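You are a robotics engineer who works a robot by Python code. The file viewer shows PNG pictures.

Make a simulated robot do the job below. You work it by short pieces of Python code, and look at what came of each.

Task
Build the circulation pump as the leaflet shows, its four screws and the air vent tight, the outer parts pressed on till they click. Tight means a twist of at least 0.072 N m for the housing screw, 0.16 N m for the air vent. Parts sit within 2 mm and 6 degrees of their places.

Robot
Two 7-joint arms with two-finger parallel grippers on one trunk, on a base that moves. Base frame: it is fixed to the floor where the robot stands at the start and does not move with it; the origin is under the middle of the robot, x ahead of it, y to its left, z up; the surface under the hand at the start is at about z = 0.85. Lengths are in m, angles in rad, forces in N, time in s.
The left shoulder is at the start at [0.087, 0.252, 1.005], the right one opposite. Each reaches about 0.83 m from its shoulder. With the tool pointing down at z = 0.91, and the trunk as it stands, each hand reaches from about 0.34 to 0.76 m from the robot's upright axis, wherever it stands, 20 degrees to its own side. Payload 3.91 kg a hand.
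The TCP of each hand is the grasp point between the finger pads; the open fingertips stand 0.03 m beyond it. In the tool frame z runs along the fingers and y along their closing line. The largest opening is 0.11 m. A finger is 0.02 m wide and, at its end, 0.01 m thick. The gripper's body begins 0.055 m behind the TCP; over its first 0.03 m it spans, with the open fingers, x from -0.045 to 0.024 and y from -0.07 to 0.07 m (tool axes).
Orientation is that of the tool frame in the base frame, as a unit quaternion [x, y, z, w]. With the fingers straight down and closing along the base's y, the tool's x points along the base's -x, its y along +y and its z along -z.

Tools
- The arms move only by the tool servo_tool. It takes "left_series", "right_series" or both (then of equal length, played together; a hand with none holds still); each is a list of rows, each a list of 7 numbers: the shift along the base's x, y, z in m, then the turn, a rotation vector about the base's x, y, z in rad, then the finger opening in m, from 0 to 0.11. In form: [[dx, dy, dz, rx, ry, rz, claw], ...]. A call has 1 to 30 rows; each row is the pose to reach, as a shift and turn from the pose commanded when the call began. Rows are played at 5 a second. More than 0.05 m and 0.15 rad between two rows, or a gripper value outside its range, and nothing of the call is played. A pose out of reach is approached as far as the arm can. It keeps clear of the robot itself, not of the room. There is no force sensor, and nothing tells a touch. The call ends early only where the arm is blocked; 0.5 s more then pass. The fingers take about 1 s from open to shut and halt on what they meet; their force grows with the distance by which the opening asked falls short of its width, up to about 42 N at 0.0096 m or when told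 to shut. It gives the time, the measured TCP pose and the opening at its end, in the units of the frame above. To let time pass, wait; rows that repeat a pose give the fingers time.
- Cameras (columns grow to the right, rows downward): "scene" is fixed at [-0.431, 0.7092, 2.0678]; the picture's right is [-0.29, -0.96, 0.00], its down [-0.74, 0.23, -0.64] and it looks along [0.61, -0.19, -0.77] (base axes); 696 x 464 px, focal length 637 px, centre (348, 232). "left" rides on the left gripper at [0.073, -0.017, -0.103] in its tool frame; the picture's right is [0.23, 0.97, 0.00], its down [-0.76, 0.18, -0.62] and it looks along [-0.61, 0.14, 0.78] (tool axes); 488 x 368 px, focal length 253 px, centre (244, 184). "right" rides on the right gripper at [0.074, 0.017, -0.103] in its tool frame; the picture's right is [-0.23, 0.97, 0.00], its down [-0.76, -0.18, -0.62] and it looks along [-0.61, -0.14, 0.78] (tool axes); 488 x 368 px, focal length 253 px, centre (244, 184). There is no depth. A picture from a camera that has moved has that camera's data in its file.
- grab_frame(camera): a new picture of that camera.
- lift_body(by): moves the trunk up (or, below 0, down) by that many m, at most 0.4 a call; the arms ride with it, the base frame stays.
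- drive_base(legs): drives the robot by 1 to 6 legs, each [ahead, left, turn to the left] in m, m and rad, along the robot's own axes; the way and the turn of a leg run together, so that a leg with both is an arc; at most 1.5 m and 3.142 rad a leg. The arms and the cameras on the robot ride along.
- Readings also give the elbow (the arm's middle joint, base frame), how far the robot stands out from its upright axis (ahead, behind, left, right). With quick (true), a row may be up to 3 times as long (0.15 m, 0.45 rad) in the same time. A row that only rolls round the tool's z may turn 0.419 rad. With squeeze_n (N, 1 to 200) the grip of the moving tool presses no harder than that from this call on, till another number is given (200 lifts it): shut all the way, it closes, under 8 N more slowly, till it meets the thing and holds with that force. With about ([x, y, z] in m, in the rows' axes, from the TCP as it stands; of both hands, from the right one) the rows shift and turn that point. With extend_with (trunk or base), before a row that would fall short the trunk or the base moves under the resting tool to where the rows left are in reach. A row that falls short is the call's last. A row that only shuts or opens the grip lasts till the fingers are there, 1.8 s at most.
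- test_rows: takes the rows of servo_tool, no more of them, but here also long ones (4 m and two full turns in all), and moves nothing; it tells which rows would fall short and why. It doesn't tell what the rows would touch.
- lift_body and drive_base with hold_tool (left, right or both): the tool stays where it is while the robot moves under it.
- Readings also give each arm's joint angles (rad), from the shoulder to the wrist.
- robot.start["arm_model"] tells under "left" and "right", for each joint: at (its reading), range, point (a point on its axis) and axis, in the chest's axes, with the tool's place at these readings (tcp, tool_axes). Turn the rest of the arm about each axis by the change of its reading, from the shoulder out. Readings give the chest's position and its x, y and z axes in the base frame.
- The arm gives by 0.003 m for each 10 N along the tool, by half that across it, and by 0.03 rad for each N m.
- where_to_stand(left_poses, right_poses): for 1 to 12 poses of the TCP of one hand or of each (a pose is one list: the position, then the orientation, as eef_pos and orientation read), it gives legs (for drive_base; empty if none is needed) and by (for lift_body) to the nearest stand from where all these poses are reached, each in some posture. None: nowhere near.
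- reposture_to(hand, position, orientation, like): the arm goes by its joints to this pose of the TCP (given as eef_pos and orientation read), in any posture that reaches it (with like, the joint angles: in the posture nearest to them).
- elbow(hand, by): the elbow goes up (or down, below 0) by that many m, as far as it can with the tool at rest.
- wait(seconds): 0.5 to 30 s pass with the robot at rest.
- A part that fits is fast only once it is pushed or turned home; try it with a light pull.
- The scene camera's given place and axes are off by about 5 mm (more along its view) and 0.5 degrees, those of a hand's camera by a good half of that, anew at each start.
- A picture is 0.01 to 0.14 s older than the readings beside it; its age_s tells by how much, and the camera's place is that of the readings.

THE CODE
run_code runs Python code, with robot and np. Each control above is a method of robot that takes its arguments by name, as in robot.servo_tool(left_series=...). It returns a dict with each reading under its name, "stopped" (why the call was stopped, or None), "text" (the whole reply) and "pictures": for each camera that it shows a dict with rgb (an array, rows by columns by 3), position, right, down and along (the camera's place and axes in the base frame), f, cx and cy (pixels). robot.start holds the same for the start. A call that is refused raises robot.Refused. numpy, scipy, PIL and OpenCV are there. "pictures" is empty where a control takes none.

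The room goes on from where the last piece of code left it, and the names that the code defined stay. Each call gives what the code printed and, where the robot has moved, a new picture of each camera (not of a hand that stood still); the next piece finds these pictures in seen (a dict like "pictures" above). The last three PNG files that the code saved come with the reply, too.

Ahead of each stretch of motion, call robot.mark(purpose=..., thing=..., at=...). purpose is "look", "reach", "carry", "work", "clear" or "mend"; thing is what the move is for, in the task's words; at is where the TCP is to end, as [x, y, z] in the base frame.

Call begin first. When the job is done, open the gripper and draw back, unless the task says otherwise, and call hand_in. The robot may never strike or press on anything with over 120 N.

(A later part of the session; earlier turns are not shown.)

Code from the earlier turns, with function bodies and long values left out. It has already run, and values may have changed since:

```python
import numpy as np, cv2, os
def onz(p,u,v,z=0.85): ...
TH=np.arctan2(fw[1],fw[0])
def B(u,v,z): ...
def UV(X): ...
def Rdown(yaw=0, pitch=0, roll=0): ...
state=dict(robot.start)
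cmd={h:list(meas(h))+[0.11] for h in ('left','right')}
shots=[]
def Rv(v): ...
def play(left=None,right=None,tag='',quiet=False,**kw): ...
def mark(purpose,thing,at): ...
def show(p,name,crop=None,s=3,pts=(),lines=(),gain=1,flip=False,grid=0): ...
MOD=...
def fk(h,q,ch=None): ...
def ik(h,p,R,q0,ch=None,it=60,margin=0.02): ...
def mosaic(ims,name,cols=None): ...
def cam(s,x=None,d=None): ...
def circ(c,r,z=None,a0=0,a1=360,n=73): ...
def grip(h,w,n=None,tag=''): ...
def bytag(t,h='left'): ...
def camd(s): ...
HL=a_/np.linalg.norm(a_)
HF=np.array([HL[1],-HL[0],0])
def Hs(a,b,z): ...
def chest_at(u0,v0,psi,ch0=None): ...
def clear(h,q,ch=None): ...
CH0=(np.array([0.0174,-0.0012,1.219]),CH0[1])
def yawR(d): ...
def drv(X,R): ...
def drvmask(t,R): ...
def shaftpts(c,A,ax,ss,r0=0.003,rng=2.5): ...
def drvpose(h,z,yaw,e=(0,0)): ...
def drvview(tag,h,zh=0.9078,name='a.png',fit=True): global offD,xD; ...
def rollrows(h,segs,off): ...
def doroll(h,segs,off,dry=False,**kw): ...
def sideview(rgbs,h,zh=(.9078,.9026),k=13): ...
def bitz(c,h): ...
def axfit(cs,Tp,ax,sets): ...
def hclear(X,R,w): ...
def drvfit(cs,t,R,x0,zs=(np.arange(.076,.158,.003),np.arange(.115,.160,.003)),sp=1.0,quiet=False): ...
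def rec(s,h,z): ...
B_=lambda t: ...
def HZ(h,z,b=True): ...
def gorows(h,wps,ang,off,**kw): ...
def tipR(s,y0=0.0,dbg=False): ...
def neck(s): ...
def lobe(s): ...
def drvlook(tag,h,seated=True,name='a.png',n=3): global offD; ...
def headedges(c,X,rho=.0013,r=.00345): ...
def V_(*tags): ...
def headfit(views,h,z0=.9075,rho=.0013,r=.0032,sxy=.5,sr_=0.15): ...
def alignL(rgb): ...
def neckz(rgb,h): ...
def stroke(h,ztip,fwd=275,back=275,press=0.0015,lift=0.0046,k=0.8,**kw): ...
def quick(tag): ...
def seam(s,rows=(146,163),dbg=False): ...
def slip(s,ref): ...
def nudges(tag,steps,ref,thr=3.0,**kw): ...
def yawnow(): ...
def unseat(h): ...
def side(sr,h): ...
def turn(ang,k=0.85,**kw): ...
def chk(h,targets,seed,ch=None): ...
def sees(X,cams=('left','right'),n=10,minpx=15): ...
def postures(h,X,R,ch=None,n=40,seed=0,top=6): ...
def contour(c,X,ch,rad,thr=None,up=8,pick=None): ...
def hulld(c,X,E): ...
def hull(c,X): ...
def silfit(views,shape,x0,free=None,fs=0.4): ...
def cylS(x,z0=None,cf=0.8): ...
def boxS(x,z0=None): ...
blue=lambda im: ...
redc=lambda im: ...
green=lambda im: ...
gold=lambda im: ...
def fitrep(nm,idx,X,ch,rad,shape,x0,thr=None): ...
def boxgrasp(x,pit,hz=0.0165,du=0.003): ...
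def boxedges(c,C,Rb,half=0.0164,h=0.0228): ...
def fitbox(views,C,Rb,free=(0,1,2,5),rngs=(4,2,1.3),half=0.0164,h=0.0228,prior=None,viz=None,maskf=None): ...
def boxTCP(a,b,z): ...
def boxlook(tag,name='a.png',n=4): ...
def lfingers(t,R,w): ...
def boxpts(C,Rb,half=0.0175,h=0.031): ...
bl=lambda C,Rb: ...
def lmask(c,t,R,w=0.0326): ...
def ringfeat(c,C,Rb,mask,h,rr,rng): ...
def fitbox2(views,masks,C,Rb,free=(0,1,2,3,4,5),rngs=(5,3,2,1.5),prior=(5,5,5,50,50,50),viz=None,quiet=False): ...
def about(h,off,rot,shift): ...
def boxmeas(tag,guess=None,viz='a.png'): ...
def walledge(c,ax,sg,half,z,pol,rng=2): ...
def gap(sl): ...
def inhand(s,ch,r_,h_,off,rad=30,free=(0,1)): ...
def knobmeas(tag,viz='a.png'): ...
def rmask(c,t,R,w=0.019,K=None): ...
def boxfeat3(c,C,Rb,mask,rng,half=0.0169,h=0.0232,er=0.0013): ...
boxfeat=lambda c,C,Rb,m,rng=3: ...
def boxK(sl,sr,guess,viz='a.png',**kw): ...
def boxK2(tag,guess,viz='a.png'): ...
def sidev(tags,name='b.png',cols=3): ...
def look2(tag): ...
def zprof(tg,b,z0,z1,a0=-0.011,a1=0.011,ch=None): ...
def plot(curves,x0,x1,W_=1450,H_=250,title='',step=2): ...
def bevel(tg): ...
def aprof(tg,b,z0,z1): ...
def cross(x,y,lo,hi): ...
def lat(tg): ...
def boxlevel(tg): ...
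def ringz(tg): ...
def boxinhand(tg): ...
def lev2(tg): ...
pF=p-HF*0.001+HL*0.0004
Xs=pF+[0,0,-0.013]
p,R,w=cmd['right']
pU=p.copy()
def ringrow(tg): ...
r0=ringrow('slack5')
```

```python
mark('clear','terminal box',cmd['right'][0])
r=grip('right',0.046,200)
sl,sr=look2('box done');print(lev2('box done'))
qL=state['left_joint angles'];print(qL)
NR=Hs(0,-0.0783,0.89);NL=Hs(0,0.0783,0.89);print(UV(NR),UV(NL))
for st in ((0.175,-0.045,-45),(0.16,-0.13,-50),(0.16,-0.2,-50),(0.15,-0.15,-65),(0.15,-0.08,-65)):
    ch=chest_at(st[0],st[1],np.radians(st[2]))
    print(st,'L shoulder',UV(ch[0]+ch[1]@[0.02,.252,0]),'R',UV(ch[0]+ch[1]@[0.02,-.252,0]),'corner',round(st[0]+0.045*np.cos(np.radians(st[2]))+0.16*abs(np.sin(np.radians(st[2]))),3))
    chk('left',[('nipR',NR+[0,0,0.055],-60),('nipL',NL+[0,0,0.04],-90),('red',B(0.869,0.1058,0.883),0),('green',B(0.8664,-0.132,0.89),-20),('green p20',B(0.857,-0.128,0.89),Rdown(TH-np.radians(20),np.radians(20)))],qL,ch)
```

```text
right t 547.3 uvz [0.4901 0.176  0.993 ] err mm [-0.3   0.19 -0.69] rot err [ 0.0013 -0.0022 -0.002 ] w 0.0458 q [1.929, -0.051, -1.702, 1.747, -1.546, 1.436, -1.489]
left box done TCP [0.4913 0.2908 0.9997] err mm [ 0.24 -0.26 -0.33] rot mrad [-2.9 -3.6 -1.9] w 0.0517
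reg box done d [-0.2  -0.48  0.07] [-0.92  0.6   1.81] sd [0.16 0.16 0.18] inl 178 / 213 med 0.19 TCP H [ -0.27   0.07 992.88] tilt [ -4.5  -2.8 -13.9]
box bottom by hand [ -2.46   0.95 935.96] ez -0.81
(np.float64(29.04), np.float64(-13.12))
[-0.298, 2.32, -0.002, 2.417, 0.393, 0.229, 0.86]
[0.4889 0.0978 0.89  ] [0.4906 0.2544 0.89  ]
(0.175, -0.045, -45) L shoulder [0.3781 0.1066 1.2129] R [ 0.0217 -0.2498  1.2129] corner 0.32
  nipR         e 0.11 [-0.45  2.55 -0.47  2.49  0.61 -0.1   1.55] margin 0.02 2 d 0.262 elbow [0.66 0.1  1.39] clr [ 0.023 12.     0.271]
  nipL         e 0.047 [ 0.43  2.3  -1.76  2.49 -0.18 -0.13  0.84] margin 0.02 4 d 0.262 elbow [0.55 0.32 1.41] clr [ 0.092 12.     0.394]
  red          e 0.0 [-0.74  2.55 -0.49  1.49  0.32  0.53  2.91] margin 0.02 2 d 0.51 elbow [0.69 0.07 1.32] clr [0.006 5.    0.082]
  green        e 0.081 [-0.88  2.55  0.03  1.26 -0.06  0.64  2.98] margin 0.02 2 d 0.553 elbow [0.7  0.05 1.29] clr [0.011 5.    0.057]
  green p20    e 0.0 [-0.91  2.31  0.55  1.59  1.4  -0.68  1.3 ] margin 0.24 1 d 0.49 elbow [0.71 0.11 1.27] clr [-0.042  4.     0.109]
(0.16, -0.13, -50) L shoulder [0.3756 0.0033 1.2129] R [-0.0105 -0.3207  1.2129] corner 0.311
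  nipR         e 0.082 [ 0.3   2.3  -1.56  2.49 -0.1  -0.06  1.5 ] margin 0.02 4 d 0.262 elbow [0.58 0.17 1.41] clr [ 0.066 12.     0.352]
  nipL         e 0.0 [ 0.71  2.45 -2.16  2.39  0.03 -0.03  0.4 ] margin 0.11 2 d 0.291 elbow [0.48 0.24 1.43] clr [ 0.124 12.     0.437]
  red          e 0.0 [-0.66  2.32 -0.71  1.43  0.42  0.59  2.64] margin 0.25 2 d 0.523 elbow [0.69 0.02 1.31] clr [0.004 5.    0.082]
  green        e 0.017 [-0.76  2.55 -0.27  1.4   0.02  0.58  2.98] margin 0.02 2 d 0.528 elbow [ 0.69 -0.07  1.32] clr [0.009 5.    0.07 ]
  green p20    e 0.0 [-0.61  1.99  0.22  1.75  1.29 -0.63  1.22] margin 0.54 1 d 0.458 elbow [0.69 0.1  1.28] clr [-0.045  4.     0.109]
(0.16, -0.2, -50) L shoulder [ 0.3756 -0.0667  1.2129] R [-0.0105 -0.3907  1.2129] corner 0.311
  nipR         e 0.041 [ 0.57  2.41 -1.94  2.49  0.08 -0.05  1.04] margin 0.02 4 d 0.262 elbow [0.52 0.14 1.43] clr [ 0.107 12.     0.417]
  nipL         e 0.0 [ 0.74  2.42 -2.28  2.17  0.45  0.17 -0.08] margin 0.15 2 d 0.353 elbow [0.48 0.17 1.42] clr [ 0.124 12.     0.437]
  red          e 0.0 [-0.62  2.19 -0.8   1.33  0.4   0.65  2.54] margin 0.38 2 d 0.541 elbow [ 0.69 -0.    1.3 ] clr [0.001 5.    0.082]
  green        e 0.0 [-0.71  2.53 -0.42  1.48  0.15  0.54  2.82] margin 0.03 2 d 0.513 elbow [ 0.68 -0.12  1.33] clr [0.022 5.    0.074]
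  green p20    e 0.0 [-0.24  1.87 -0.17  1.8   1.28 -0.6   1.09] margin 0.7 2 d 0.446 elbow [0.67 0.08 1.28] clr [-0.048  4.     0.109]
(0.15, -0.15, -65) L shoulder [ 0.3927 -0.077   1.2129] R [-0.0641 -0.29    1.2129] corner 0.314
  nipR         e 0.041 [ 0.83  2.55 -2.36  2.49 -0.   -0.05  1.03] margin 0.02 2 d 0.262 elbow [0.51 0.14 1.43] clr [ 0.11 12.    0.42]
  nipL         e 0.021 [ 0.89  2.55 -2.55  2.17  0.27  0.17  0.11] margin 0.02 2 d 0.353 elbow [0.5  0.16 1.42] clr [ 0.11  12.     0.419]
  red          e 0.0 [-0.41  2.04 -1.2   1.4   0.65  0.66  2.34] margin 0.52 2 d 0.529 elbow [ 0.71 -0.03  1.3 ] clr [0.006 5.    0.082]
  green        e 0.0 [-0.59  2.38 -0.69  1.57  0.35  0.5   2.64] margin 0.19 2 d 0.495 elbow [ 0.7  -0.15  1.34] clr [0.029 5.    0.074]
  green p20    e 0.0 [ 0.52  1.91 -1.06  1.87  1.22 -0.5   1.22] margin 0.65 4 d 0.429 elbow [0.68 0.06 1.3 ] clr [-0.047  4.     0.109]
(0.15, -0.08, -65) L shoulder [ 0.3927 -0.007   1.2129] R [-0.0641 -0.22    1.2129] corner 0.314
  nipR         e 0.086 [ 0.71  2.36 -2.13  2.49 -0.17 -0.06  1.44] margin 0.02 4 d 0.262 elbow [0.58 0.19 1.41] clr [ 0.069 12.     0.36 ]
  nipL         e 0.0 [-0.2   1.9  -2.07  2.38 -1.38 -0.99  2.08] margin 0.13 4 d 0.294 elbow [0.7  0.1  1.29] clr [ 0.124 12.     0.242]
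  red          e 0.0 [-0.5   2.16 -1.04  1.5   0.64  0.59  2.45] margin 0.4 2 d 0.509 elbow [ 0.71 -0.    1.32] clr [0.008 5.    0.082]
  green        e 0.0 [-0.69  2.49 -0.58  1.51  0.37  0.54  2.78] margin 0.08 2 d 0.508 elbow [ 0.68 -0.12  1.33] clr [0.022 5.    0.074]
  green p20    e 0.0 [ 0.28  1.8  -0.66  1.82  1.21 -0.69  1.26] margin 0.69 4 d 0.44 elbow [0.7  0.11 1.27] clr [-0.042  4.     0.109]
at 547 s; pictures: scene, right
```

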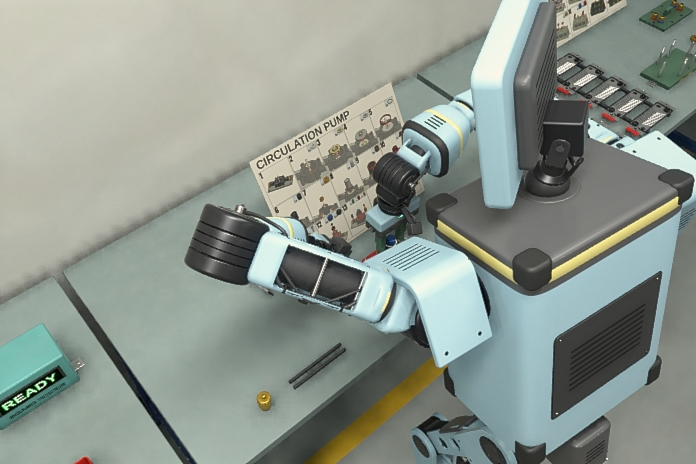

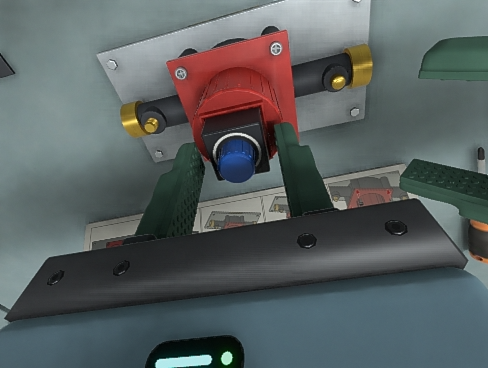

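```python
print({k:v for k,v in state.items() if k not in ('text','pictures','start','arm_model') and len(str(v))<160 and ('robot' in k or 'stand' in k or 'out' in k)})
print(r['text'])
ims=[]
for i,s in enumerate(shots):
    if s['cam']=='scene': print(i,s['tag'],end='; ')
s1=bytag('knob at','right');s2=bytag('s1 far','right');s3=bytag('s2 pre','right')
mosaic([show(camd(s),None,(0,0,488,200),3,gain=1.6,grid=40) for s in (s1,s2)],'a.png',1)
sc=robot.start['pictures']['scene']
show(sc,'b.png',None,2,gain=1.2,lines=[[B(0.34,v,0.85) for v in (-1.2,1)]]+[[B(u,v,0) for u in (-0.3,0.6)] for v in (0,-0.25,-0.5,-0.75)]+[[B(u,v,0) for v in (-1.2,1)] for u in (0.0,0.34)],grid=50);
```

```text
{'robot x, y, heading': [0.0829, 0.1804, 0.265], 'stands out': [0.429, 0.28, 0.576, 0.31], "left joints allow a turn about the tool's z of": [5.411, -2.793], 'right hand out of reach, approached as far as the arm can': "row 1 (row 1: the arm would meet the robot's body; short by 0.036 m and 0.0 rad)", "right joints allow a turn about the tool's z of": [4.538, -1.396]}
t: 547.3
left_eef_pos: [0.3309, 0.465, 0.9999]
left_orientation: [0.51, 0.773, -0.207, 0.317]
left_width: 0.0517
left_joint angles: [-0.298, 2.32, -0.002, 2.417, 0.393, 0.229, 0.86]
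left_elbow: [0.1371, 0.7075, 1.3828]
right_eef_pos: [0.3762, 0.36, 0.993]
right_orientation: [-0.2, 0.98, -0.001, 0.002]
right_width: 0.0458
right_joint angles: [1.929, -0.051, -1.702, 1.747, -1.546, 1.436, -1.489]
right_elbow: [0.4887, 0.0768, 1.2261]
right joints allow a turn about the tool's z of: [4.538, -1.396]
trunk travel left (down, up): [-0.468, 0.047]
robot x, y, heading: [0.0829, 0.1804, 0.265]
stands out: [0.429, 0.28, 0.576, 0.31]
chest position: [0.0998, 0.1844, 1.2195]
chest axes: [[0.9204, 0.2483, -0.302], [-0.2604, 0.9655, 0.0], [0.2916, 0.0787, 0.9533]]
0 start; 4 leaflet; 6 pre washer; 18 raised; 84 pre screws; 133 driver up; 153 ejected; 234 ctx;
at 547 s; pictures: a.png, b.png
```

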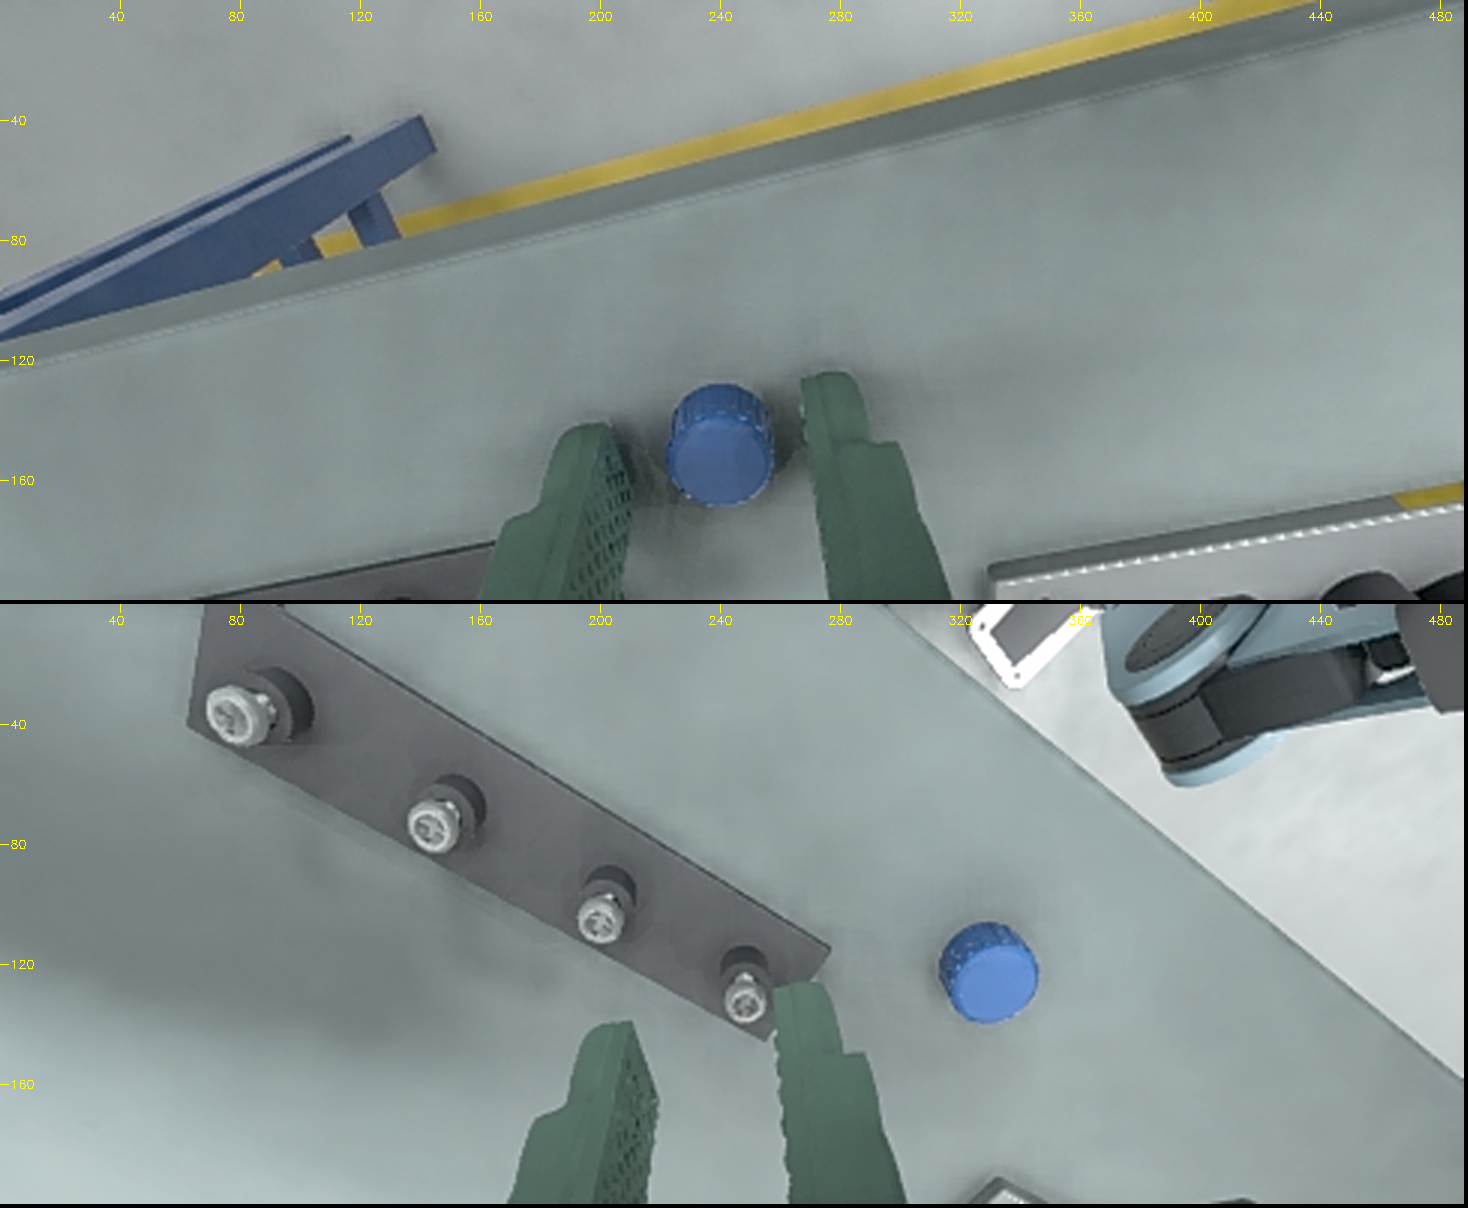

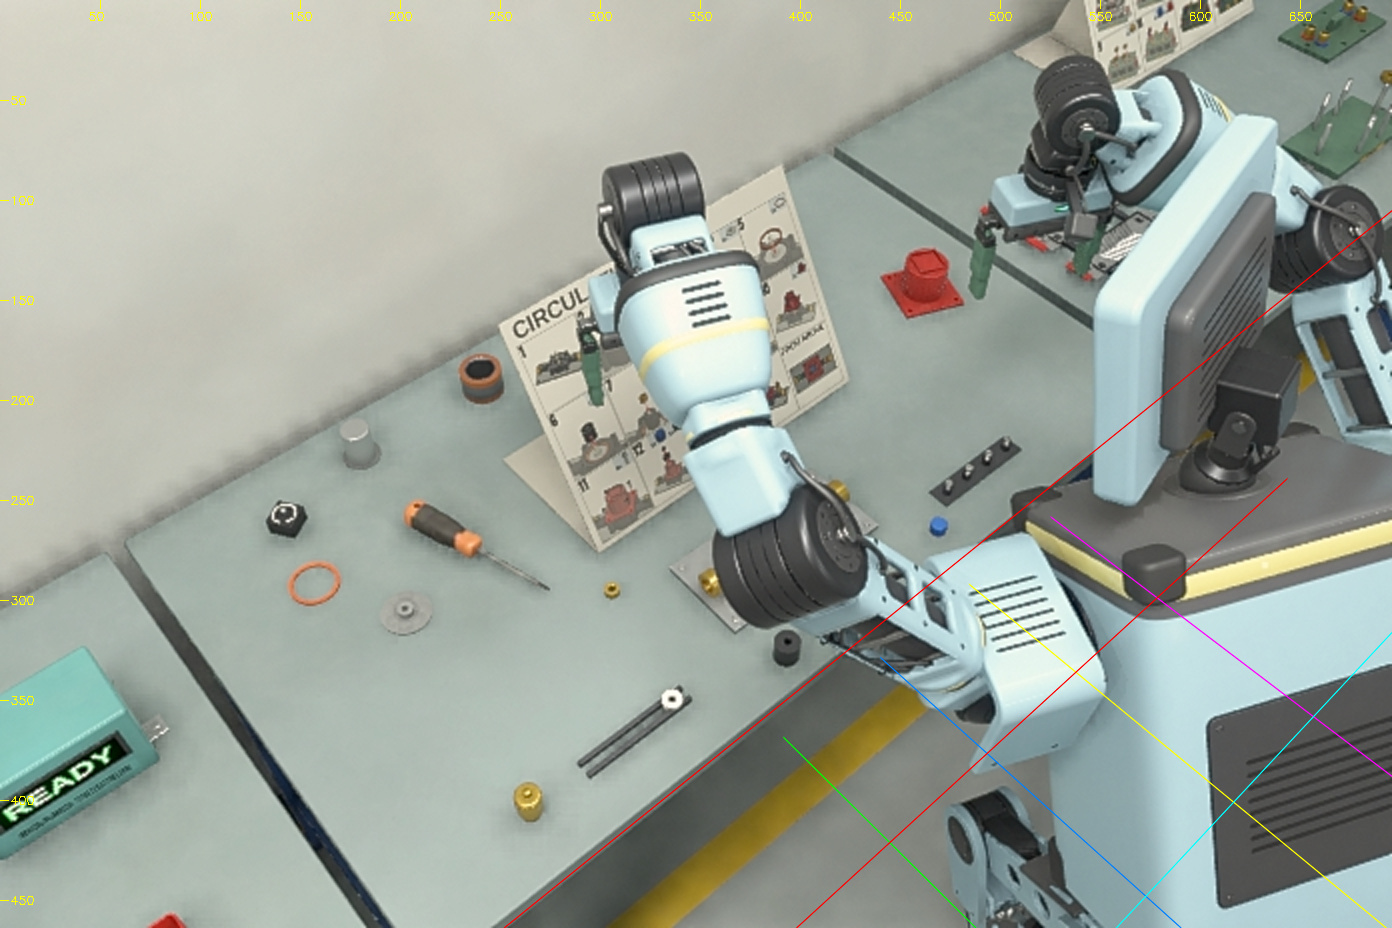

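```python
c1=camd(bytag('knob at','right'))
print('leg foot',UV(onz(c1,140,39,0.0)),UV(onz(c1,146,50,0.0)),'2nd',UV(onz(c1,117,45,0)))
scc=cam(shots[0])
print('seam',UV(onz(scc,418,76,0.85)),UV(onz(scc,545,163,0.85)),'left seam',UV(onz(scc,64,271,0.85)))
for o in sees(B(0.25,0.131,0.2),n=10): print(o)
for o in sees(B(0.40,-0.40,0.05),n=10): print(o)
print([ (k,v) for k,v in robot.start.items() if 'stand' in k])
show(shots[84],'a.png',None,2,gain=1.3,lines=[circ(B(0.149,0.133,0),0.28,z) for z in (0.0,0.25)]);
```

```text
leg foot [ 0.3668 -0.3487  0.    ] [ 0.4026 -0.3448  0.    ] 2nd [ 0.3642 -0.4349  0.    ]
seam [ 0.9793 -0.4181  0.85  ] [ 0.4791 -0.4058  0.85  ] left seam [0.9976 0.745  0.85  ]
(np.float64(0.872), 106, 'right', 's2 twisted', [171, 44], [0.45, 0.29, 1.04])
(np.float64(0.892), 107, 'right', 's2 done', [173, 43], [0.45, 0.29, 1.06])
(np.float64(1.001), 187, 'right', 'FR 7', [180, 21], [0.46, 0.22, 1.18])
(np.float64(1.004), 168, 'right', 'FR 5', [184, 29], [0.47, 0.22, 1.18])
(np.float64(1.006), 188, 'right', 'FR 7', [191, 45], [0.48, 0.22, 1.18])
(np.float64(1.006), 210, 'right', 'FL 7', [308, 34], [0.5, 0.15, 1.17])
(np.float64(1.006), 211, 'right', 'FL 7', [308, 34], [0.5, 0.15, 1.17])
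(np.float64(1.007), 177, 'right', 'FR 6', [190, 46], [0.48, 0.21, 1.18])
(np.float64(1.007), 200, 'right', 'FL 4', [308, 31], [0.5, 0.15, 1.18])
(np.float64(1.007), 202, 'right', 'FL 6', [308, 32], [0.5, 0.15, 1.18])
(np.float64(0.992), 119, 'right', 's4 gripped', [174, 50], [0.34, -0.11, 1.0])
(np.float64(0.994), 118, 'right', 's4 pre', [173, 50], [0.34, -0.11, 1.0])
(np.float64(1.011), 99, 'right', 's2 gripped', [148, 38], [0.34, -0.06, 1.0])
(np.float64(1.013), 98, 'right', 's2 pre', [148, 39], [0.34, -0.06, 1.0])
(np.float64(1.016), 109, 'right', 's3 gripped', [235, 104], [0.41, -0.04, 1.0])
(np.float64(1.018), 108, 'right', 's3 pre', [235, 104], [0.41, -0.04, 1.0])
(np.float64(1.034), 246, 'right', 'knob at', [127, 55], [0.31, 0.03, 0.99])
(np.float64(1.034), 248, 'right', 'knob gripped', [127, 54], [0.31, 0.03, 0.99])
(np.float64(1.066), 244, 'right', 'knob pre', [131, 52], [0.31, 0.03, 1.02])
(np.float64(1.158), 82, 'right', 'red seated', [72, 30], [0.42, 0.19, 1.04])
[('stands out', [0.471, 0.32, 0.57, 0.314])]
at 547 s; pictures: a.png
```

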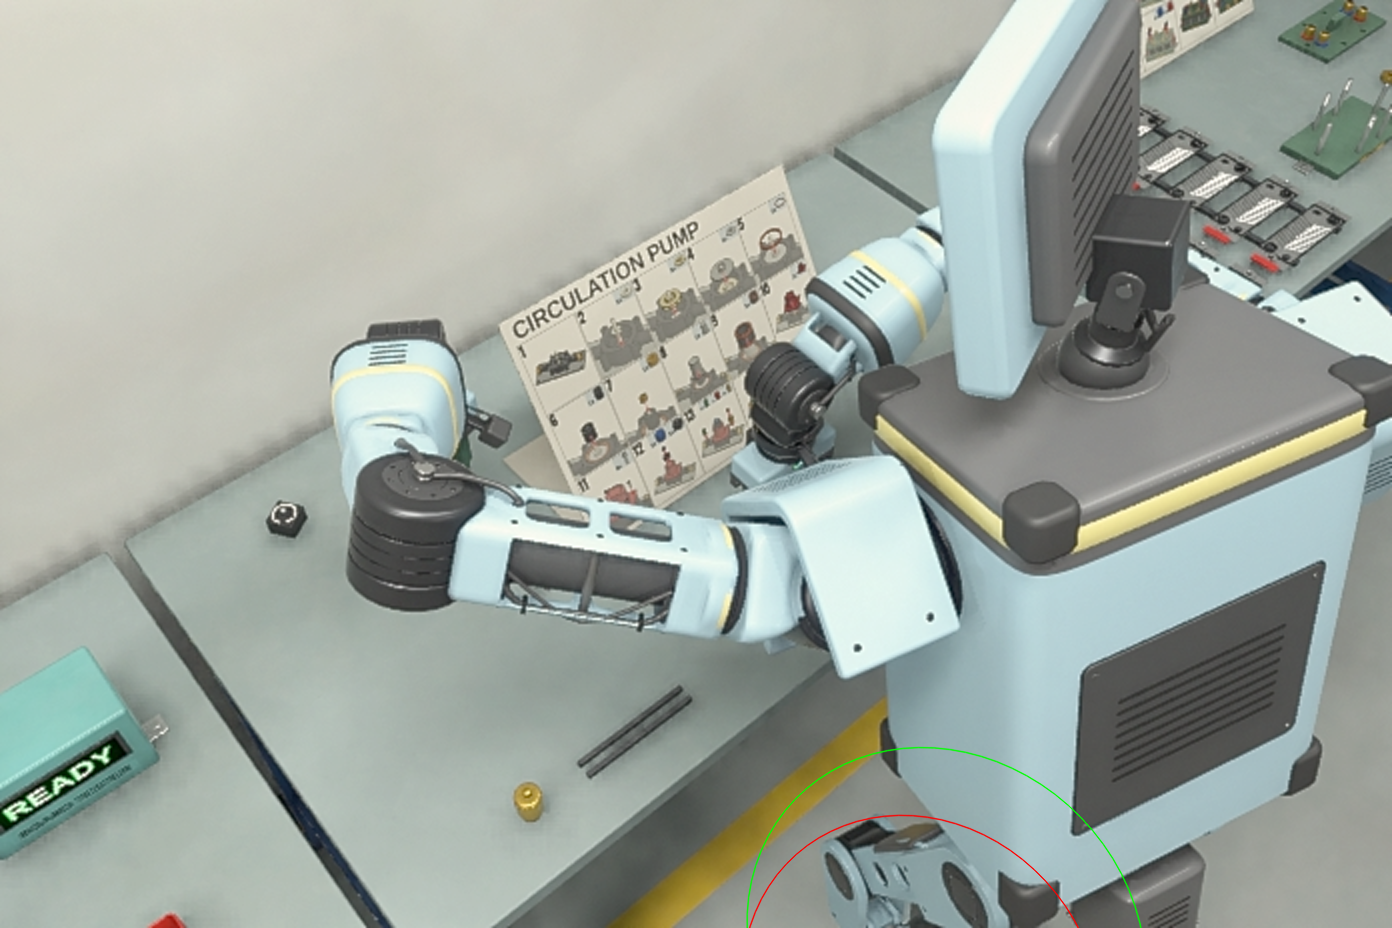

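```python
ims=[]
for i in (107,109,200,119):
    s=shots[i];c_=camd(s);X0=B(0.149,0.133,0);psi=np.radians(-16.3 if i<125 else -8.8)
    f_=Rv([0,0,TH+psi])@[1,0,0];l_=Rv([0,0,TH+psi])@[0,1,0]
    L=[[X0+f_*x+l_*y for x in np.linspace(-0.3,0.3,13)] for y in (-0.3,0,0.3)]+[[X0+f_*x+l_*y for y in np.linspace(-0.3,0.3,13)] for x in (0,0.2,0.3)]
    L=[np.array([p for p in l if (p-c_['position'])@c_['along']>0.1]) for l in L]
    ims.append(show(c_,None,(0,0,488,230),1.6,gain=1.4,lines=[l for l in L if len(l)>1]))
mosaic(ims,'a.png',2)
```

```text
at 547 s; pictures: a.png
```

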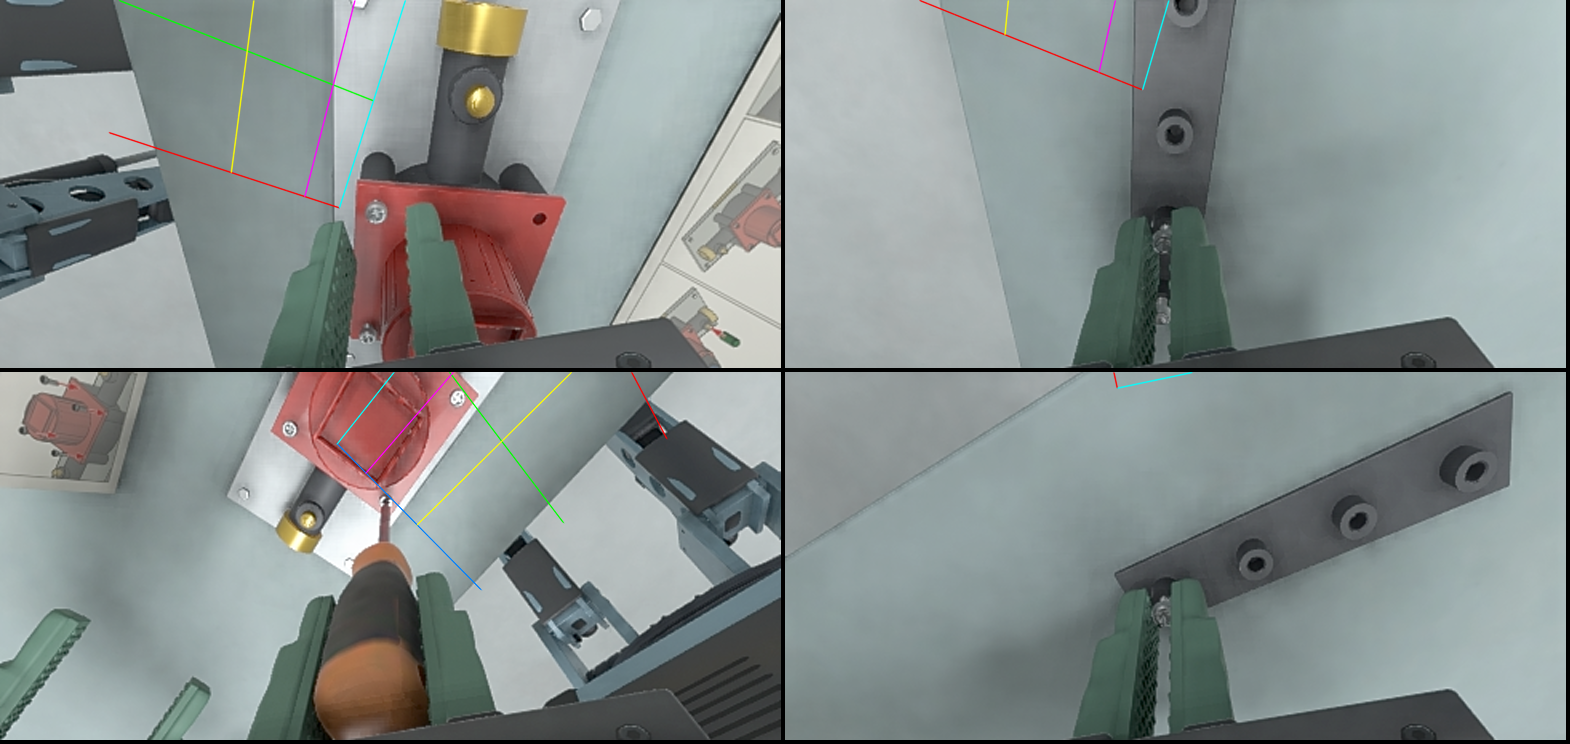

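```python
qL=state['left_joint angles'];qR=state['right_joint angles']
def swivel(h,X,R,q0,ch,n=25):
    """walk the elbow round; returns the postures met"""
    out=[];lo,hi=MOD[h]['rng'].T
    for sg in (1,-1):
        q,e=ik(h,X,R,q0,ch,it=150)
        if e>2e-3: return []
        prev=None
        for k in range(n):
            out.append(q.copy());t,Rq,J,A=fk(h,q,ch);nn=np.linalg.svd(np.r_[np.cross(A,t-J).T,0.3*A.T])[2][-1]
            nn=nn*(sg*np.sign(nn[2]) if prev is None else np.sign(nn@prev));prev=nn
            q2,e=ik(h,X,R,q+nn*0.1,ch,it=15)
            if e>1e-3 or np.abs(q2-q).max()<0.01: break
            q=q2
    return out
def bestclr(h,X,R,q0,ch):
    Q=swivel(h,X,R,q0,ch);lo,hi=MOD[h]['rng'].T
    if not Q: return None
    q=max(Q,key=lambda q:min(clear(h,q,ch)[0],0.06)+0.05*min(np.minimum(q-lo,hi-q).min(),0.2));return np.round(q,2),np.round(clear(h,q,ch),3),np.round(UV(fk(h,q,ch)[2][3]),2)
for st in ((0.19,0.0,38),(0.178,0.02,45),(0.16,0.02,55),(0.178,0.08,45)):
    ch=chest_at(st[0],st[1],np.radians(st[2]))
    print(st,'R shoulder',UV(ch[0]+ch[1]@[0.02,-.252,0]),'corner',round(st[0]+0.045*np.cos(np.radians(st[2]))+0.16*abs(np.sin(np.radians(st[2]))),3))
    for nm,X,R in (('red',B(0.869,0.1058,0.883),Rdown(TH+np.radians(90))),('red t10',B(0.874,0.1058,0.883),Rdown(TH+np.radians(0),np.radians(-10))),('green',B(0.8664,-0.132,0.895),Rdown(TH+np.radians(60))),('vent top',NR+[0,0,0.08],yawR(45)),('nipL',NL+[0,0,0.04],yawR(0))):
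        print('   ',nm,bestclr('right',X,R,qR,ch))
for st in ((0.149,-0.08,-9),(0.149,-0.05,-20),(0.12,-0.1,-5),(0.149,-0.12,0)):
    ch=chest_at(st[0],st[1],np.radians(st[2]));print(st,'L shoulder',UV(ch[0]+ch[1]@[0.02,.252,0]))
    chk('left',[('nipR',NR+[0,0,0.055],-30)],[-0.68,0.92,0.77,2.3,1.11,-1.57,0.37],ch);chk('left',[('nipR',NR+[0,0,0.055],-30)],qL,ch)
```

```text
(0.19, 0.0, 38) R shoulder [ 0.3746 -0.1771  1.2129] corner 0.324
    red None
    red t10 (array([ 1.88,  0.44, -2.32,  0.73, -0.83,  1.23, -2.39]), array([0.001, 6.   , 0.044]), array([ 0.69, -0.08,  1.19]))
    green None
    vent top (array([ 1.88,  0.58, -1.77,  2.35, -1.71,  1.43, -1.47]), array([0.065, 2.   , 0.233]), array([ 0.7 , -0.12,  1.21]))
    nipL (array([ 1.84,  0.18, -1.81,  1.75, -1.65,  1.34, -0.88]), array([0.085, 2.   , 0.283]), array([0.65, 0.  , 1.19]))
(0.178, 0.02, 45) R shoulder [ 0.3828 -0.1333  1.2129] corner 0.323
    red None
    red t10 (array([ 1.97,  0.7 , -2.38,  0.98, -0.88,  1.14, -2.34]), array([0.013, 6.   , 0.044]), array([ 0.71, -0.08,  1.22]))
    green None
    vent top (array([ 1.91,  0.78, -1.83,  2.49, -1.74,  1.41, -1.41]), array([0.06 , 2.   , 0.221]), array([ 0.72, -0.1 ,  1.21]))
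    nipL (array([ 1.86,  0.39, -1.83,  1.94, -1.69,  1.32, -0.78]), array([0.07, 2.  , 0.26]), array([0.68, 0.02, 1.2 ]))
(0.16, 0.02, 55) R shoulder [ 0.3883 -0.0954  1.2129] corner 0.317
    red None
    red t10 (array([ 2.01,  1.02, -2.33,  1.12, -1.03,  1.14, -2.29]), array([0.016, 6.   , 0.044]), array([ 0.72, -0.09,  1.22]))
    green None
    vent top None
    nipL (array([ 1.87,  0.64, -1.87,  2.08, -1.72,  1.31, -0.7 ]), array([0.062, 2.   , 0.244]), array([0.69, 0.04, 1.2 ]))
(0.178, 0.08, 45) R shoulder [ 0.3828 -0.0733  1.2129] corner 0.323
    red None
    red t10 (array([ 2.02,  0.88, -2.36,  1.14, -1.  ,  1.12, -2.33]), array([0.015, 6.   , 0.044]), array([ 0.72, -0.08,  1.22]))
    green None
    vent top None
    nipL (array([ 1.92,  0.51, -1.93,  2.15, -1.73,  1.27, -0.69]), array([0.071, 2.   , 0.243]), array([0.7 , 0.04, 1.22]))
(0.149, -0.08, -9) L shoulder [0.2242 0.162  1.2129]
  nipR         e 0.0 [-0.81  2.29  0.74  2.42  1.41 -1.03  1.12] margin 0.09 4 d 0.283 elbow [0.48 0.36 1.3 ] clr [ 0.135 17.     0.447]
  nipR         e 0.0 [-0.81  2.29  0.74  2.42  1.41 -1.03  1.12] margin 0.09 4 d 0.283 elbow [0.48 0.36 1.3 ] clr [ 0.135 17.     0.447]
(0.149, -0.05, -20) L shoulder [0.269  0.1732 1.2129]
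  nipR         e 0.014 [-0.62  2.33  0.46  2.49  1.38 -0.87  1.32] margin 0.02 4 d 0.262 elbow [0.54 0.32 1.33] clr [ 0.123 17.     0.389]
  nipR         e 0.014 [-0.51  2.55  0.28  2.49  1.39 -0.63  1.39] margin 0.02 2 d 0.262 elbow [0.54 0.27 1.38] clr [ 0.123 17.     0.391]
(0.12, -0.1, -5) L shoulder [0.1782 0.1467 1.2129]
  nipR         e 0.0 [-0.83  2.32  0.78  2.28  1.5  -1.03  0.92] margin 0.24 4 d 0.324 elbow [0.43 0.35 1.3 ] clr [ 0.135 17.     0.449]
  nipR         e 0.0 [-0.83  2.32  0.78  2.28  1.5  -1.03  0.92] margin 0.24 4 d 0.324 elbow [0.43 0.35 1.3 ] clr [ 0.135 17.     0.449]
(0.149, -0.12, 0) L shoulder [0.1855 0.1308 1.2129]
  nipR         e 0.0 [-0.85  2.34  0.8   2.31  1.48 -1.04  0.9 ] margin 0.21 4 d 0.315 elbow [0.42 0.35 1.29] clr [ 0.135 17.     0.449]
  nipR         e 0.0 [-0.85  2.34  0.8   2.31  1.48 -1.04  0.9 ] margin 0.21 4 d 0.315 elbow [0.42 0.35 1.29] clr [ 0.135 17.     0.449]
at 547 s; pictures: none, as the robot has not moved
```

```python
def tiltR(yaw,tilt,az):
    """fingers down, yaw in table frame; the fingertips lean by tilt toward azimuth az (deg, table frame)"""
    d=Rv([0,0,TH+np.radians(az)])@[1,0,0];return Rv(np.cross(d,[0,0,1])*np.radians(tilt))@Rdown(TH+np.radians(yaw))
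print(UV(tiltR(0,10,180)[:,2]))
s_=bytag('imp gripped');print('impeller pick',UV(s_['tcp']),UV(s_['R'][:,2]),UV(s_['R'][:,0]))
def capq(h,C,ztip,yaw,tilt,az,seed,ch):
    R=tiltR(yaw,tilt,az);return bestclr(h,B(C[0],C[1],ztip)-R@[0,0,0.03],R,seed,ch)
ch=chest_at(0.175,-0.045,np.radians(-45));print('imp model',bestclr('left',s_['tcp'],s_['R'],[-0.74,2.4,-0.49,1.49,0.32,0.53,2.0],ch))
RCp=(0.869,0.1058);GCp=(0.8664,-0.132)
seedL=[-0.6,2.3,-0.7,1.43,0.42,0.59,1.5]
for st in ((0.14,0.36,-78),(0.16,0.27,-55),(0.175,0.24,-45)):
    ch=chest_at(st[0],st[1],np.radians(st[2]));print('L',st,UV(ch[0]+ch[1]@[0.02,.252,0]))
    print('   nipR',bestclr('left',NR+[0,0,0.055],yawR(-90),qL,ch))
    for tl in (0,10,15): print('   red',tl,capq('left',RCp,0.854,-90,tl,180,seedL,ch))
for st in ((0.165,-0.12,-50),(0.175,-0.10,-45)):
    ch=chest_at(st[0],st[1],np.radians(st[2]));print('L',st,UV(ch[0]+ch[1]@[0.02,.252,0]))
    print('   nipL',bestclr('left',NL+[0,0,0.045],yawR(-90),[0.71,2.45,-2.16,2.39,0.03,-0.03,0.4],ch))
    for tl in (0,10): print('   green',tl,capq('left',GCp,0.862,-90,tl,130,seedL,ch))
for st in ((0.178,0.0,45),):
    ch=chest_at(st[0],st[1],np.radians(st[2]));print('R',st,UV(ch[0]+ch[1]@[0.02,-.252,0]))
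    for sd,yw in ((qR,0),(np.array(seedL)*[1,1,1,1,-1,-1,-1],90)):
        for tl in (0,10,15): print('   red',tl,capq('right',RCp,0.854,yw,tl,180,sd,ch))
        print('   green',capq('right',GCp,0.862,yw,0,180,sd,ch))
```

```text
[-0.1736  0.     -0.9848]
impeller pick [0.9371 0.0692 0.891 ] [ 0.0047  0.0031 -1.    ] [-1.     -0.0044 -0.0047]
imp model None
L (0.14, 0.36, -78) [0.3929 0.3765 1.2129]
   nipR (array([-0.51,  2.37,  0.32,  2.34,  1.53, -0.75,  1.03]), array([ 0.133, 12.   ,  0.287]), array([0.65, 0.23, 1.36]))
   red 0 (array([-0.77,  1.98,  0.24,  1.18, -0.94,  0.89,  2.59]), array([0.002, 5.   , 0.057]), array([0.72, 0.31, 1.25]))
   red 10 (array([-0.93,  2.1 ,  0.15,  0.94, -0.43,  1.04,  2.24]), array([0.017, 6.   , 0.039]), array([0.71, 0.27, 1.24]))
   red 15 (array([-1.06,  2.13,  0.18,  0.77, -0.27,  1.18,  2.13]), array([0.019, 6.   , 0.025]), array([0.7 , 0.26, 1.22]))
L (0.16, 0.27, -55) [0.3864 0.384  1.2129]
   nipR (array([-1.02,  2.42,  1.02,  2.31,  1.44, -1.16,  0.95]), array([0.107, 2.   , 0.24 ]), array([0.7 , 0.28, 1.26]))
   red 0 (array([-1.  ,  2.41,  0.44,  1.12, -0.83,  0.88,  2.53]), array([-0.001,  5.   ,  0.057]), array([0.71, 0.3 , 1.25]))
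   red 10 (array([-1.1 ,  2.5 ,  0.35,  0.85, -0.43,  1.08,  2.23]), array([0.011, 6.   , 0.039]), array([0.7 , 0.27, 1.23]))
   red 15 None
L (0.175, 0.24, -45) [0.3781 0.3916 1.2129]
   nipR None
   red 0 (array([-1.13,  2.52,  0.73,  1.04, -1.02,  1.  ,  2.57]), array([-0.005,  5.   ,  0.057]), array([0.7 , 0.32, 1.23]))
   red 10 None
   red 15 None
L (0.165, -0.12, -50) [0.3806 0.0133 1.2129]
   nipL (array([ 0.46,  2.36, -2.09,  2.43, -1.31, -0.23,  1.79]), array([ 0.126, 12.   ,  0.396]), array([0.54, 0.21, 1.43]))
   green 0 (array([-0.72,  2.37,  0.03,  1.43, -0.67,  0.66,  2.31]), array([0.008, 5.   , 0.057]), array([ 0.7 , -0.01,  1.31]))
   green 10 (array([-0.85,  2.38,  0.17,  1.24, -0.69,  0.94,  2.31]), array([0.026, 5.   , 0.045]), array([ 0.71, -0.02,  1.28]))
L (0.175, -0.1, -45) [0.3781 0.0516 1.2129]
   nipL None
   green 0 (array([-0.88,  2.36,  0.39,  1.35, -0.95,  0.82,  2.5 ]), array([0.003, 5.   , 0.057]), array([0.71, 0.04, 1.28]))
   green 10 (array([-0.97,  2.49,  0.37,  1.14, -0.76,  1.03,  2.37]), array([0.019, 6.   , 0.045]), array([ 0.7 , -0.  ,  1.26]))
R (0.178, 0.0, 45) [ 0.3828 -0.1533  1.2129]
   red 0 (array([ 2.02,  0.73, -2.35,  1.16, -1.15,  1.  , -2.09]), array([-0.001,  5.   ,  0.082]), array([ 0.71, -0.11,  1.23]))
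   red 10 (array([ 1.95,  0.65, -2.36,  0.91, -0.86,  1.16, -2.34]), array([0.011, 6.   , 0.044]), array([ 0.71, -0.09,  1.21]))
   red 15 (array([ 1.88,  0.6 , -2.34,  0.73, -0.76,  1.29, -2.45]), array([0.011, 7.   , 0.025]), array([ 0.71, -0.07,  1.19]))
   green (array([ 0.6 ,  1.33, -0.44,  1.54, -1.8 ,  1.43, -2.28]), array([0.051, 4.   , 0.082]), array([ 0.65, -0.34,  1.13]))
   red 0 None
   red 10 None
   red 15 None
   green None
at 547 s; pictures: none, as the robot has not moved
```

```python
import time
def scan(h,C,ztip,seed,ch,yaws,pits):
    out=[]
    for pit in pits:
        row=[]
        for yw in yaws:
            R=Rdown(TH+np.radians(yw),np.radians(pit));X=B(C[0],C[1],ztip+0.0095*abs(np.sin(np.radians(pit))))-R@[0,0,0.028]
            best=None
            for dq in (0,-1.5,1.5):
                sd=np.array(seed,float);sd[6]=np.clip(sd[6]+dq,-2.9,2.9);o=bestclr(h,X,R,sd,ch)
                if o is not None: best=o;break
            row.append('   -  ' if best is None else '%6.3f'%min(best[1][0],best[1][2]))
            if best is not None: out.append((min(best[1][0],best[1][2]),yw,pit,best))
        print('   pitch %4d'%pit,' '.join(row))
    out.sort(key=lambda o:-o[0]);print('   best',out[:2])
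t0=time.time()
CHup=(CH0[0]+[0,0,0.045],CH0[1])
ch=chest_at(0.178,0.0,np.radians(45));yaws=(-120,-90,-60,-30,0,30,60)
print('right G',yaws);scan('right',RCp,0.853,[2.0,0.73,-2.35,1.16,-1.15,1.0,-1.0],ch,yaws,(-35,-25,-15))
print(time.time()-t0)
```

```text
right G (-120, -90, -60, -30, 0, 30, 60)
   pitch  -35 -0.030  0.008  0.018    -      -      -      -  
   pitch  -25 -0.032 -0.008  0.014  0.002    -      -      -  
   pitch  -15 -0.021 -0.003  0.008  0.016  0.011  0.006 -0.003
   best [(np.float64(0.018), -60, -35, (array([ 1.2 ,  0.87, -0.85,  0.96, -1.39,  1.36, -1.46]), array([0.018, 7.   , 0.019]), array([ 0.69, -0.19,  1.08]))), (np.float64(0.016), -30, -15, (array([ 1.93,  0.71, -2.33,  0.91, -0.76,  1.12, -1.92]), array([0.016, 6.   , 0.033]), array([ 0.71, -0.11,  1.21])))]
3.109607219696045
at 547 s; pictures: none, as the robot has not moved
```

```python
for nm,c0 in (('now',CH0),('up',CHup)):
    for st in ((0.178,-0.05,45),(0.16,0.05,55)):
        ch=chest_at(st[0],st[1],np.radians(st[2]),c0);yaws=(-100,-80,-60,-30,0,30)
        print('right',nm,st,UV(ch[0]+ch[1]@[0.02,-.252,0]),yaws);scan('right',RCp,0.853,[2.0,0.73,-2.35,1.16,-1.15,1.0,-1.0],ch,yaws,(-55,-45,-35,-15,-8))
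    for st in ((0.14,0.36,-78),):
        ch=chest_at(st[0],st[1],np.radians(st[2]),c0);yaws=(-180,-150,-120,-100,-80,-60)
        print('left',nm,st,yaws);scan('left',RCp,0.853,[-0.77,1.98,0.24,1.18,-0.94,0.89,1.5],ch,yaws,(8,15,25,35,45,55))
```

```text
right now (0.178, -0.05, 45) [ 0.3828 -0.2033  1.2129] (-100, -80, -60, -30, 0, 30)
   pitch  -55  0.031  0.041 -0.009    -      -      -  
   pitch  -45  0.013  0.038  0.004    -      -      -  
   pitch  -35  0.000  0.018  0.019    -      -      -  
   pitch  -15 -0.009 -0.001  0.005  0.005 -0.018    -  
   pitch   -8 -0.007 -0.004 -0.001  0.001 -0.002 -0.007
   best [(np.float64(0.041), -80, -55, (array([ 1.06,  0.93, -0.88,  1.08, -1.  ,  0.92, -1.38]), array([0.057, 6.   , 0.041]), array([ 0.68, -0.27,  1.07]))), (np.float64(0.038), -80, -45, (array([ 1.11,  0.92, -0.88,  1.13, -1.27,  0.98, -1.15]), array([0.038, 6.   , 0.043]), array([ 0.68, -0.26,  1.07])))]
right now (0.16, 0.05, 55) [ 0.3883 -0.0654  1.2129] (-100, -80, -60, -30, 0, 30)
   pitch  -55  0.006  0.035 -0.009    -      -      -  
   pitch  -45 -0.011  0.016  0.004    -      -      -  
   pitch  -35 -0.021 -0.002  0.010 -0.027    -      -  
   pitch  -15 -0.016 -0.006  0.006  0.019  0.024  0.020
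   pitch   -8 -0.008 -0.004  0.002  0.009  0.012  0.010
   best [(np.float64(0.035), -80, -55, (array([ 0.27,  1.26, -0.25,  1.22, -0.7 ,  0.96, -1.62]), array([0.035, 6.   , 0.041]), array([ 0.66, -0.23,  1.1 ]))), (np.float64(0.024), 0, -15, (array([ 2.  ,  1.05, -2.35,  1.06, -0.93,  1.21, -2.41]), array([0.024, 7.   , 0.026]), array([ 0.72, -0.07,  1.21])))]
left now (0.14, 0.36, -78) (-180, -150, -120, -100, -80, -60)
   pitch    8  0.014  0.017  0.012  0.006 -0.001 -0.008
   pitch   15 -0.000  0.022  0.019  0.009 -0.004 -0.014
   pitch   25    -    0.003  0.023  0.011 -0.010 -0.027
   pitch   35    -      -    0.021  0.006 -0.013 -0.044
   pitch   45    -      -    0.007  0.020 -0.002 -0.045
   pitch   55    -      -      -    0.034  0.010 -0.035
   best [(np.float64(0.034), -100, 55, (array([-0.11,  1.04,  0.45,  1.19, -1.05,  0.95,  1.78]), array([0.034, 6.   , 0.045]), array([0.67, 0.48, 1.06]))), (np.float64(0.023), -120, 25, (array([-0.72,  1.98, -0.1 ,  1.09,  0.03,  0.82,  1.28]), array([0.023, 6.   , 0.037]), array([0.72, 0.32, 1.25])))]
right up (0.178, -0.05, 45) [ 0.3828 -0.2033  1.2579] (-100, -80, -60, -30, 0, 30)
   pitch  -55  0.025  0.041    -      -      -      -  
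   pitch  -45  0.007  0.028  0.004    -      -      -  
   pitch  -35 -0.007  0.008  0.005    -      -      -  
   pitch  -15 -0.009  0.001  0.005  0.002    -      -  
   pitch   -8 -0.006 -0.001  0.001  0.000 -0.004 -0.013
   best [(np.float64(0.041), -80, -55, (array([ 1.09,  0.87, -1.02,  0.93, -0.85,  0.89, -1.55]), array([0.045, 6.   , 0.041]), array([ 0.68, -0.25,  1.1 ]))), (np.float64(0.028), -80, -45, (array([ 1.11,  0.87, -0.96,  1.01, -1.18,  0.92, -1.28]), array([0.028, 6.   , 0.043]), array([ 0.68, -0.24,  1.11])))]
right up (0.16, 0.05, 55) [ 0.3883 -0.0654  1.2579] (-100, -80, -60, -30, 0, 30)
   pitch  -55  0.007  0.026 -0.009    -      -      -  
   pitch  -45 -0.011  0.010  0.004    -      -      -  
   pitch  -35 -0.023 -0.004  0.018 -0.027    -      -  
   pitch  -15 -0.009  0.005  0.014  0.024  0.026  0.024
   pitch   -8 -0.003  0.004  0.011  0.016  0.017  0.017
   best [(np.float64(0.026), -80, -55, (array([ 0.36,  1.13, -0.28,  1.08, -0.8 ,  1.01, -1.68]), array([0.026, 6.   , 0.041]), array([ 0.65, -0.21,  1.11]))), (np.float64(0.026), 0, -15, (array([ 1.85,  0.99, -2.32,  0.96, -0.88,  1.15, -2.47]), array([0.027, 6.   , 0.026]), array([ 0.72, -0.06,  1.23])))]
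left up (0.14, 0.36, -78) (-180, -150, -120, -100, -80, -60)
   pitch    8  0.014  0.017  0.012  0.007  0.001 -0.005
   pitch   15    -    0.023  0.020  0.010 -0.001 -0.011
   pitch   25    -      -    0.024  0.013 -0.008 -0.024
   pitch   35    -      -      -    0.012 -0.020 -0.042
   pitch   45    -      -      -    0.007 -0.011 -0.044
   pitch   55    -      -      -    0.024  0.004 -0.035
   best [(np.float64(0.024), -120, 25, (array([-1.01,  2.01,  0.06,  0.99,  0.19,  0.82,  1.17]), array([0.024, 6.   , 0.037]), array([0.72, 0.3 , 1.26]))), (np.float64(0.024), -100, 55, (array([-0.02,  1.07,  0.22,  1.06, -0.87,  0.89,  1.6 ]), array([0.024, 6.   , 0.045]), array([0.68, 0.46, 1.1 ])))]
at 547 s; pictures: none, as the robot has not moved
```

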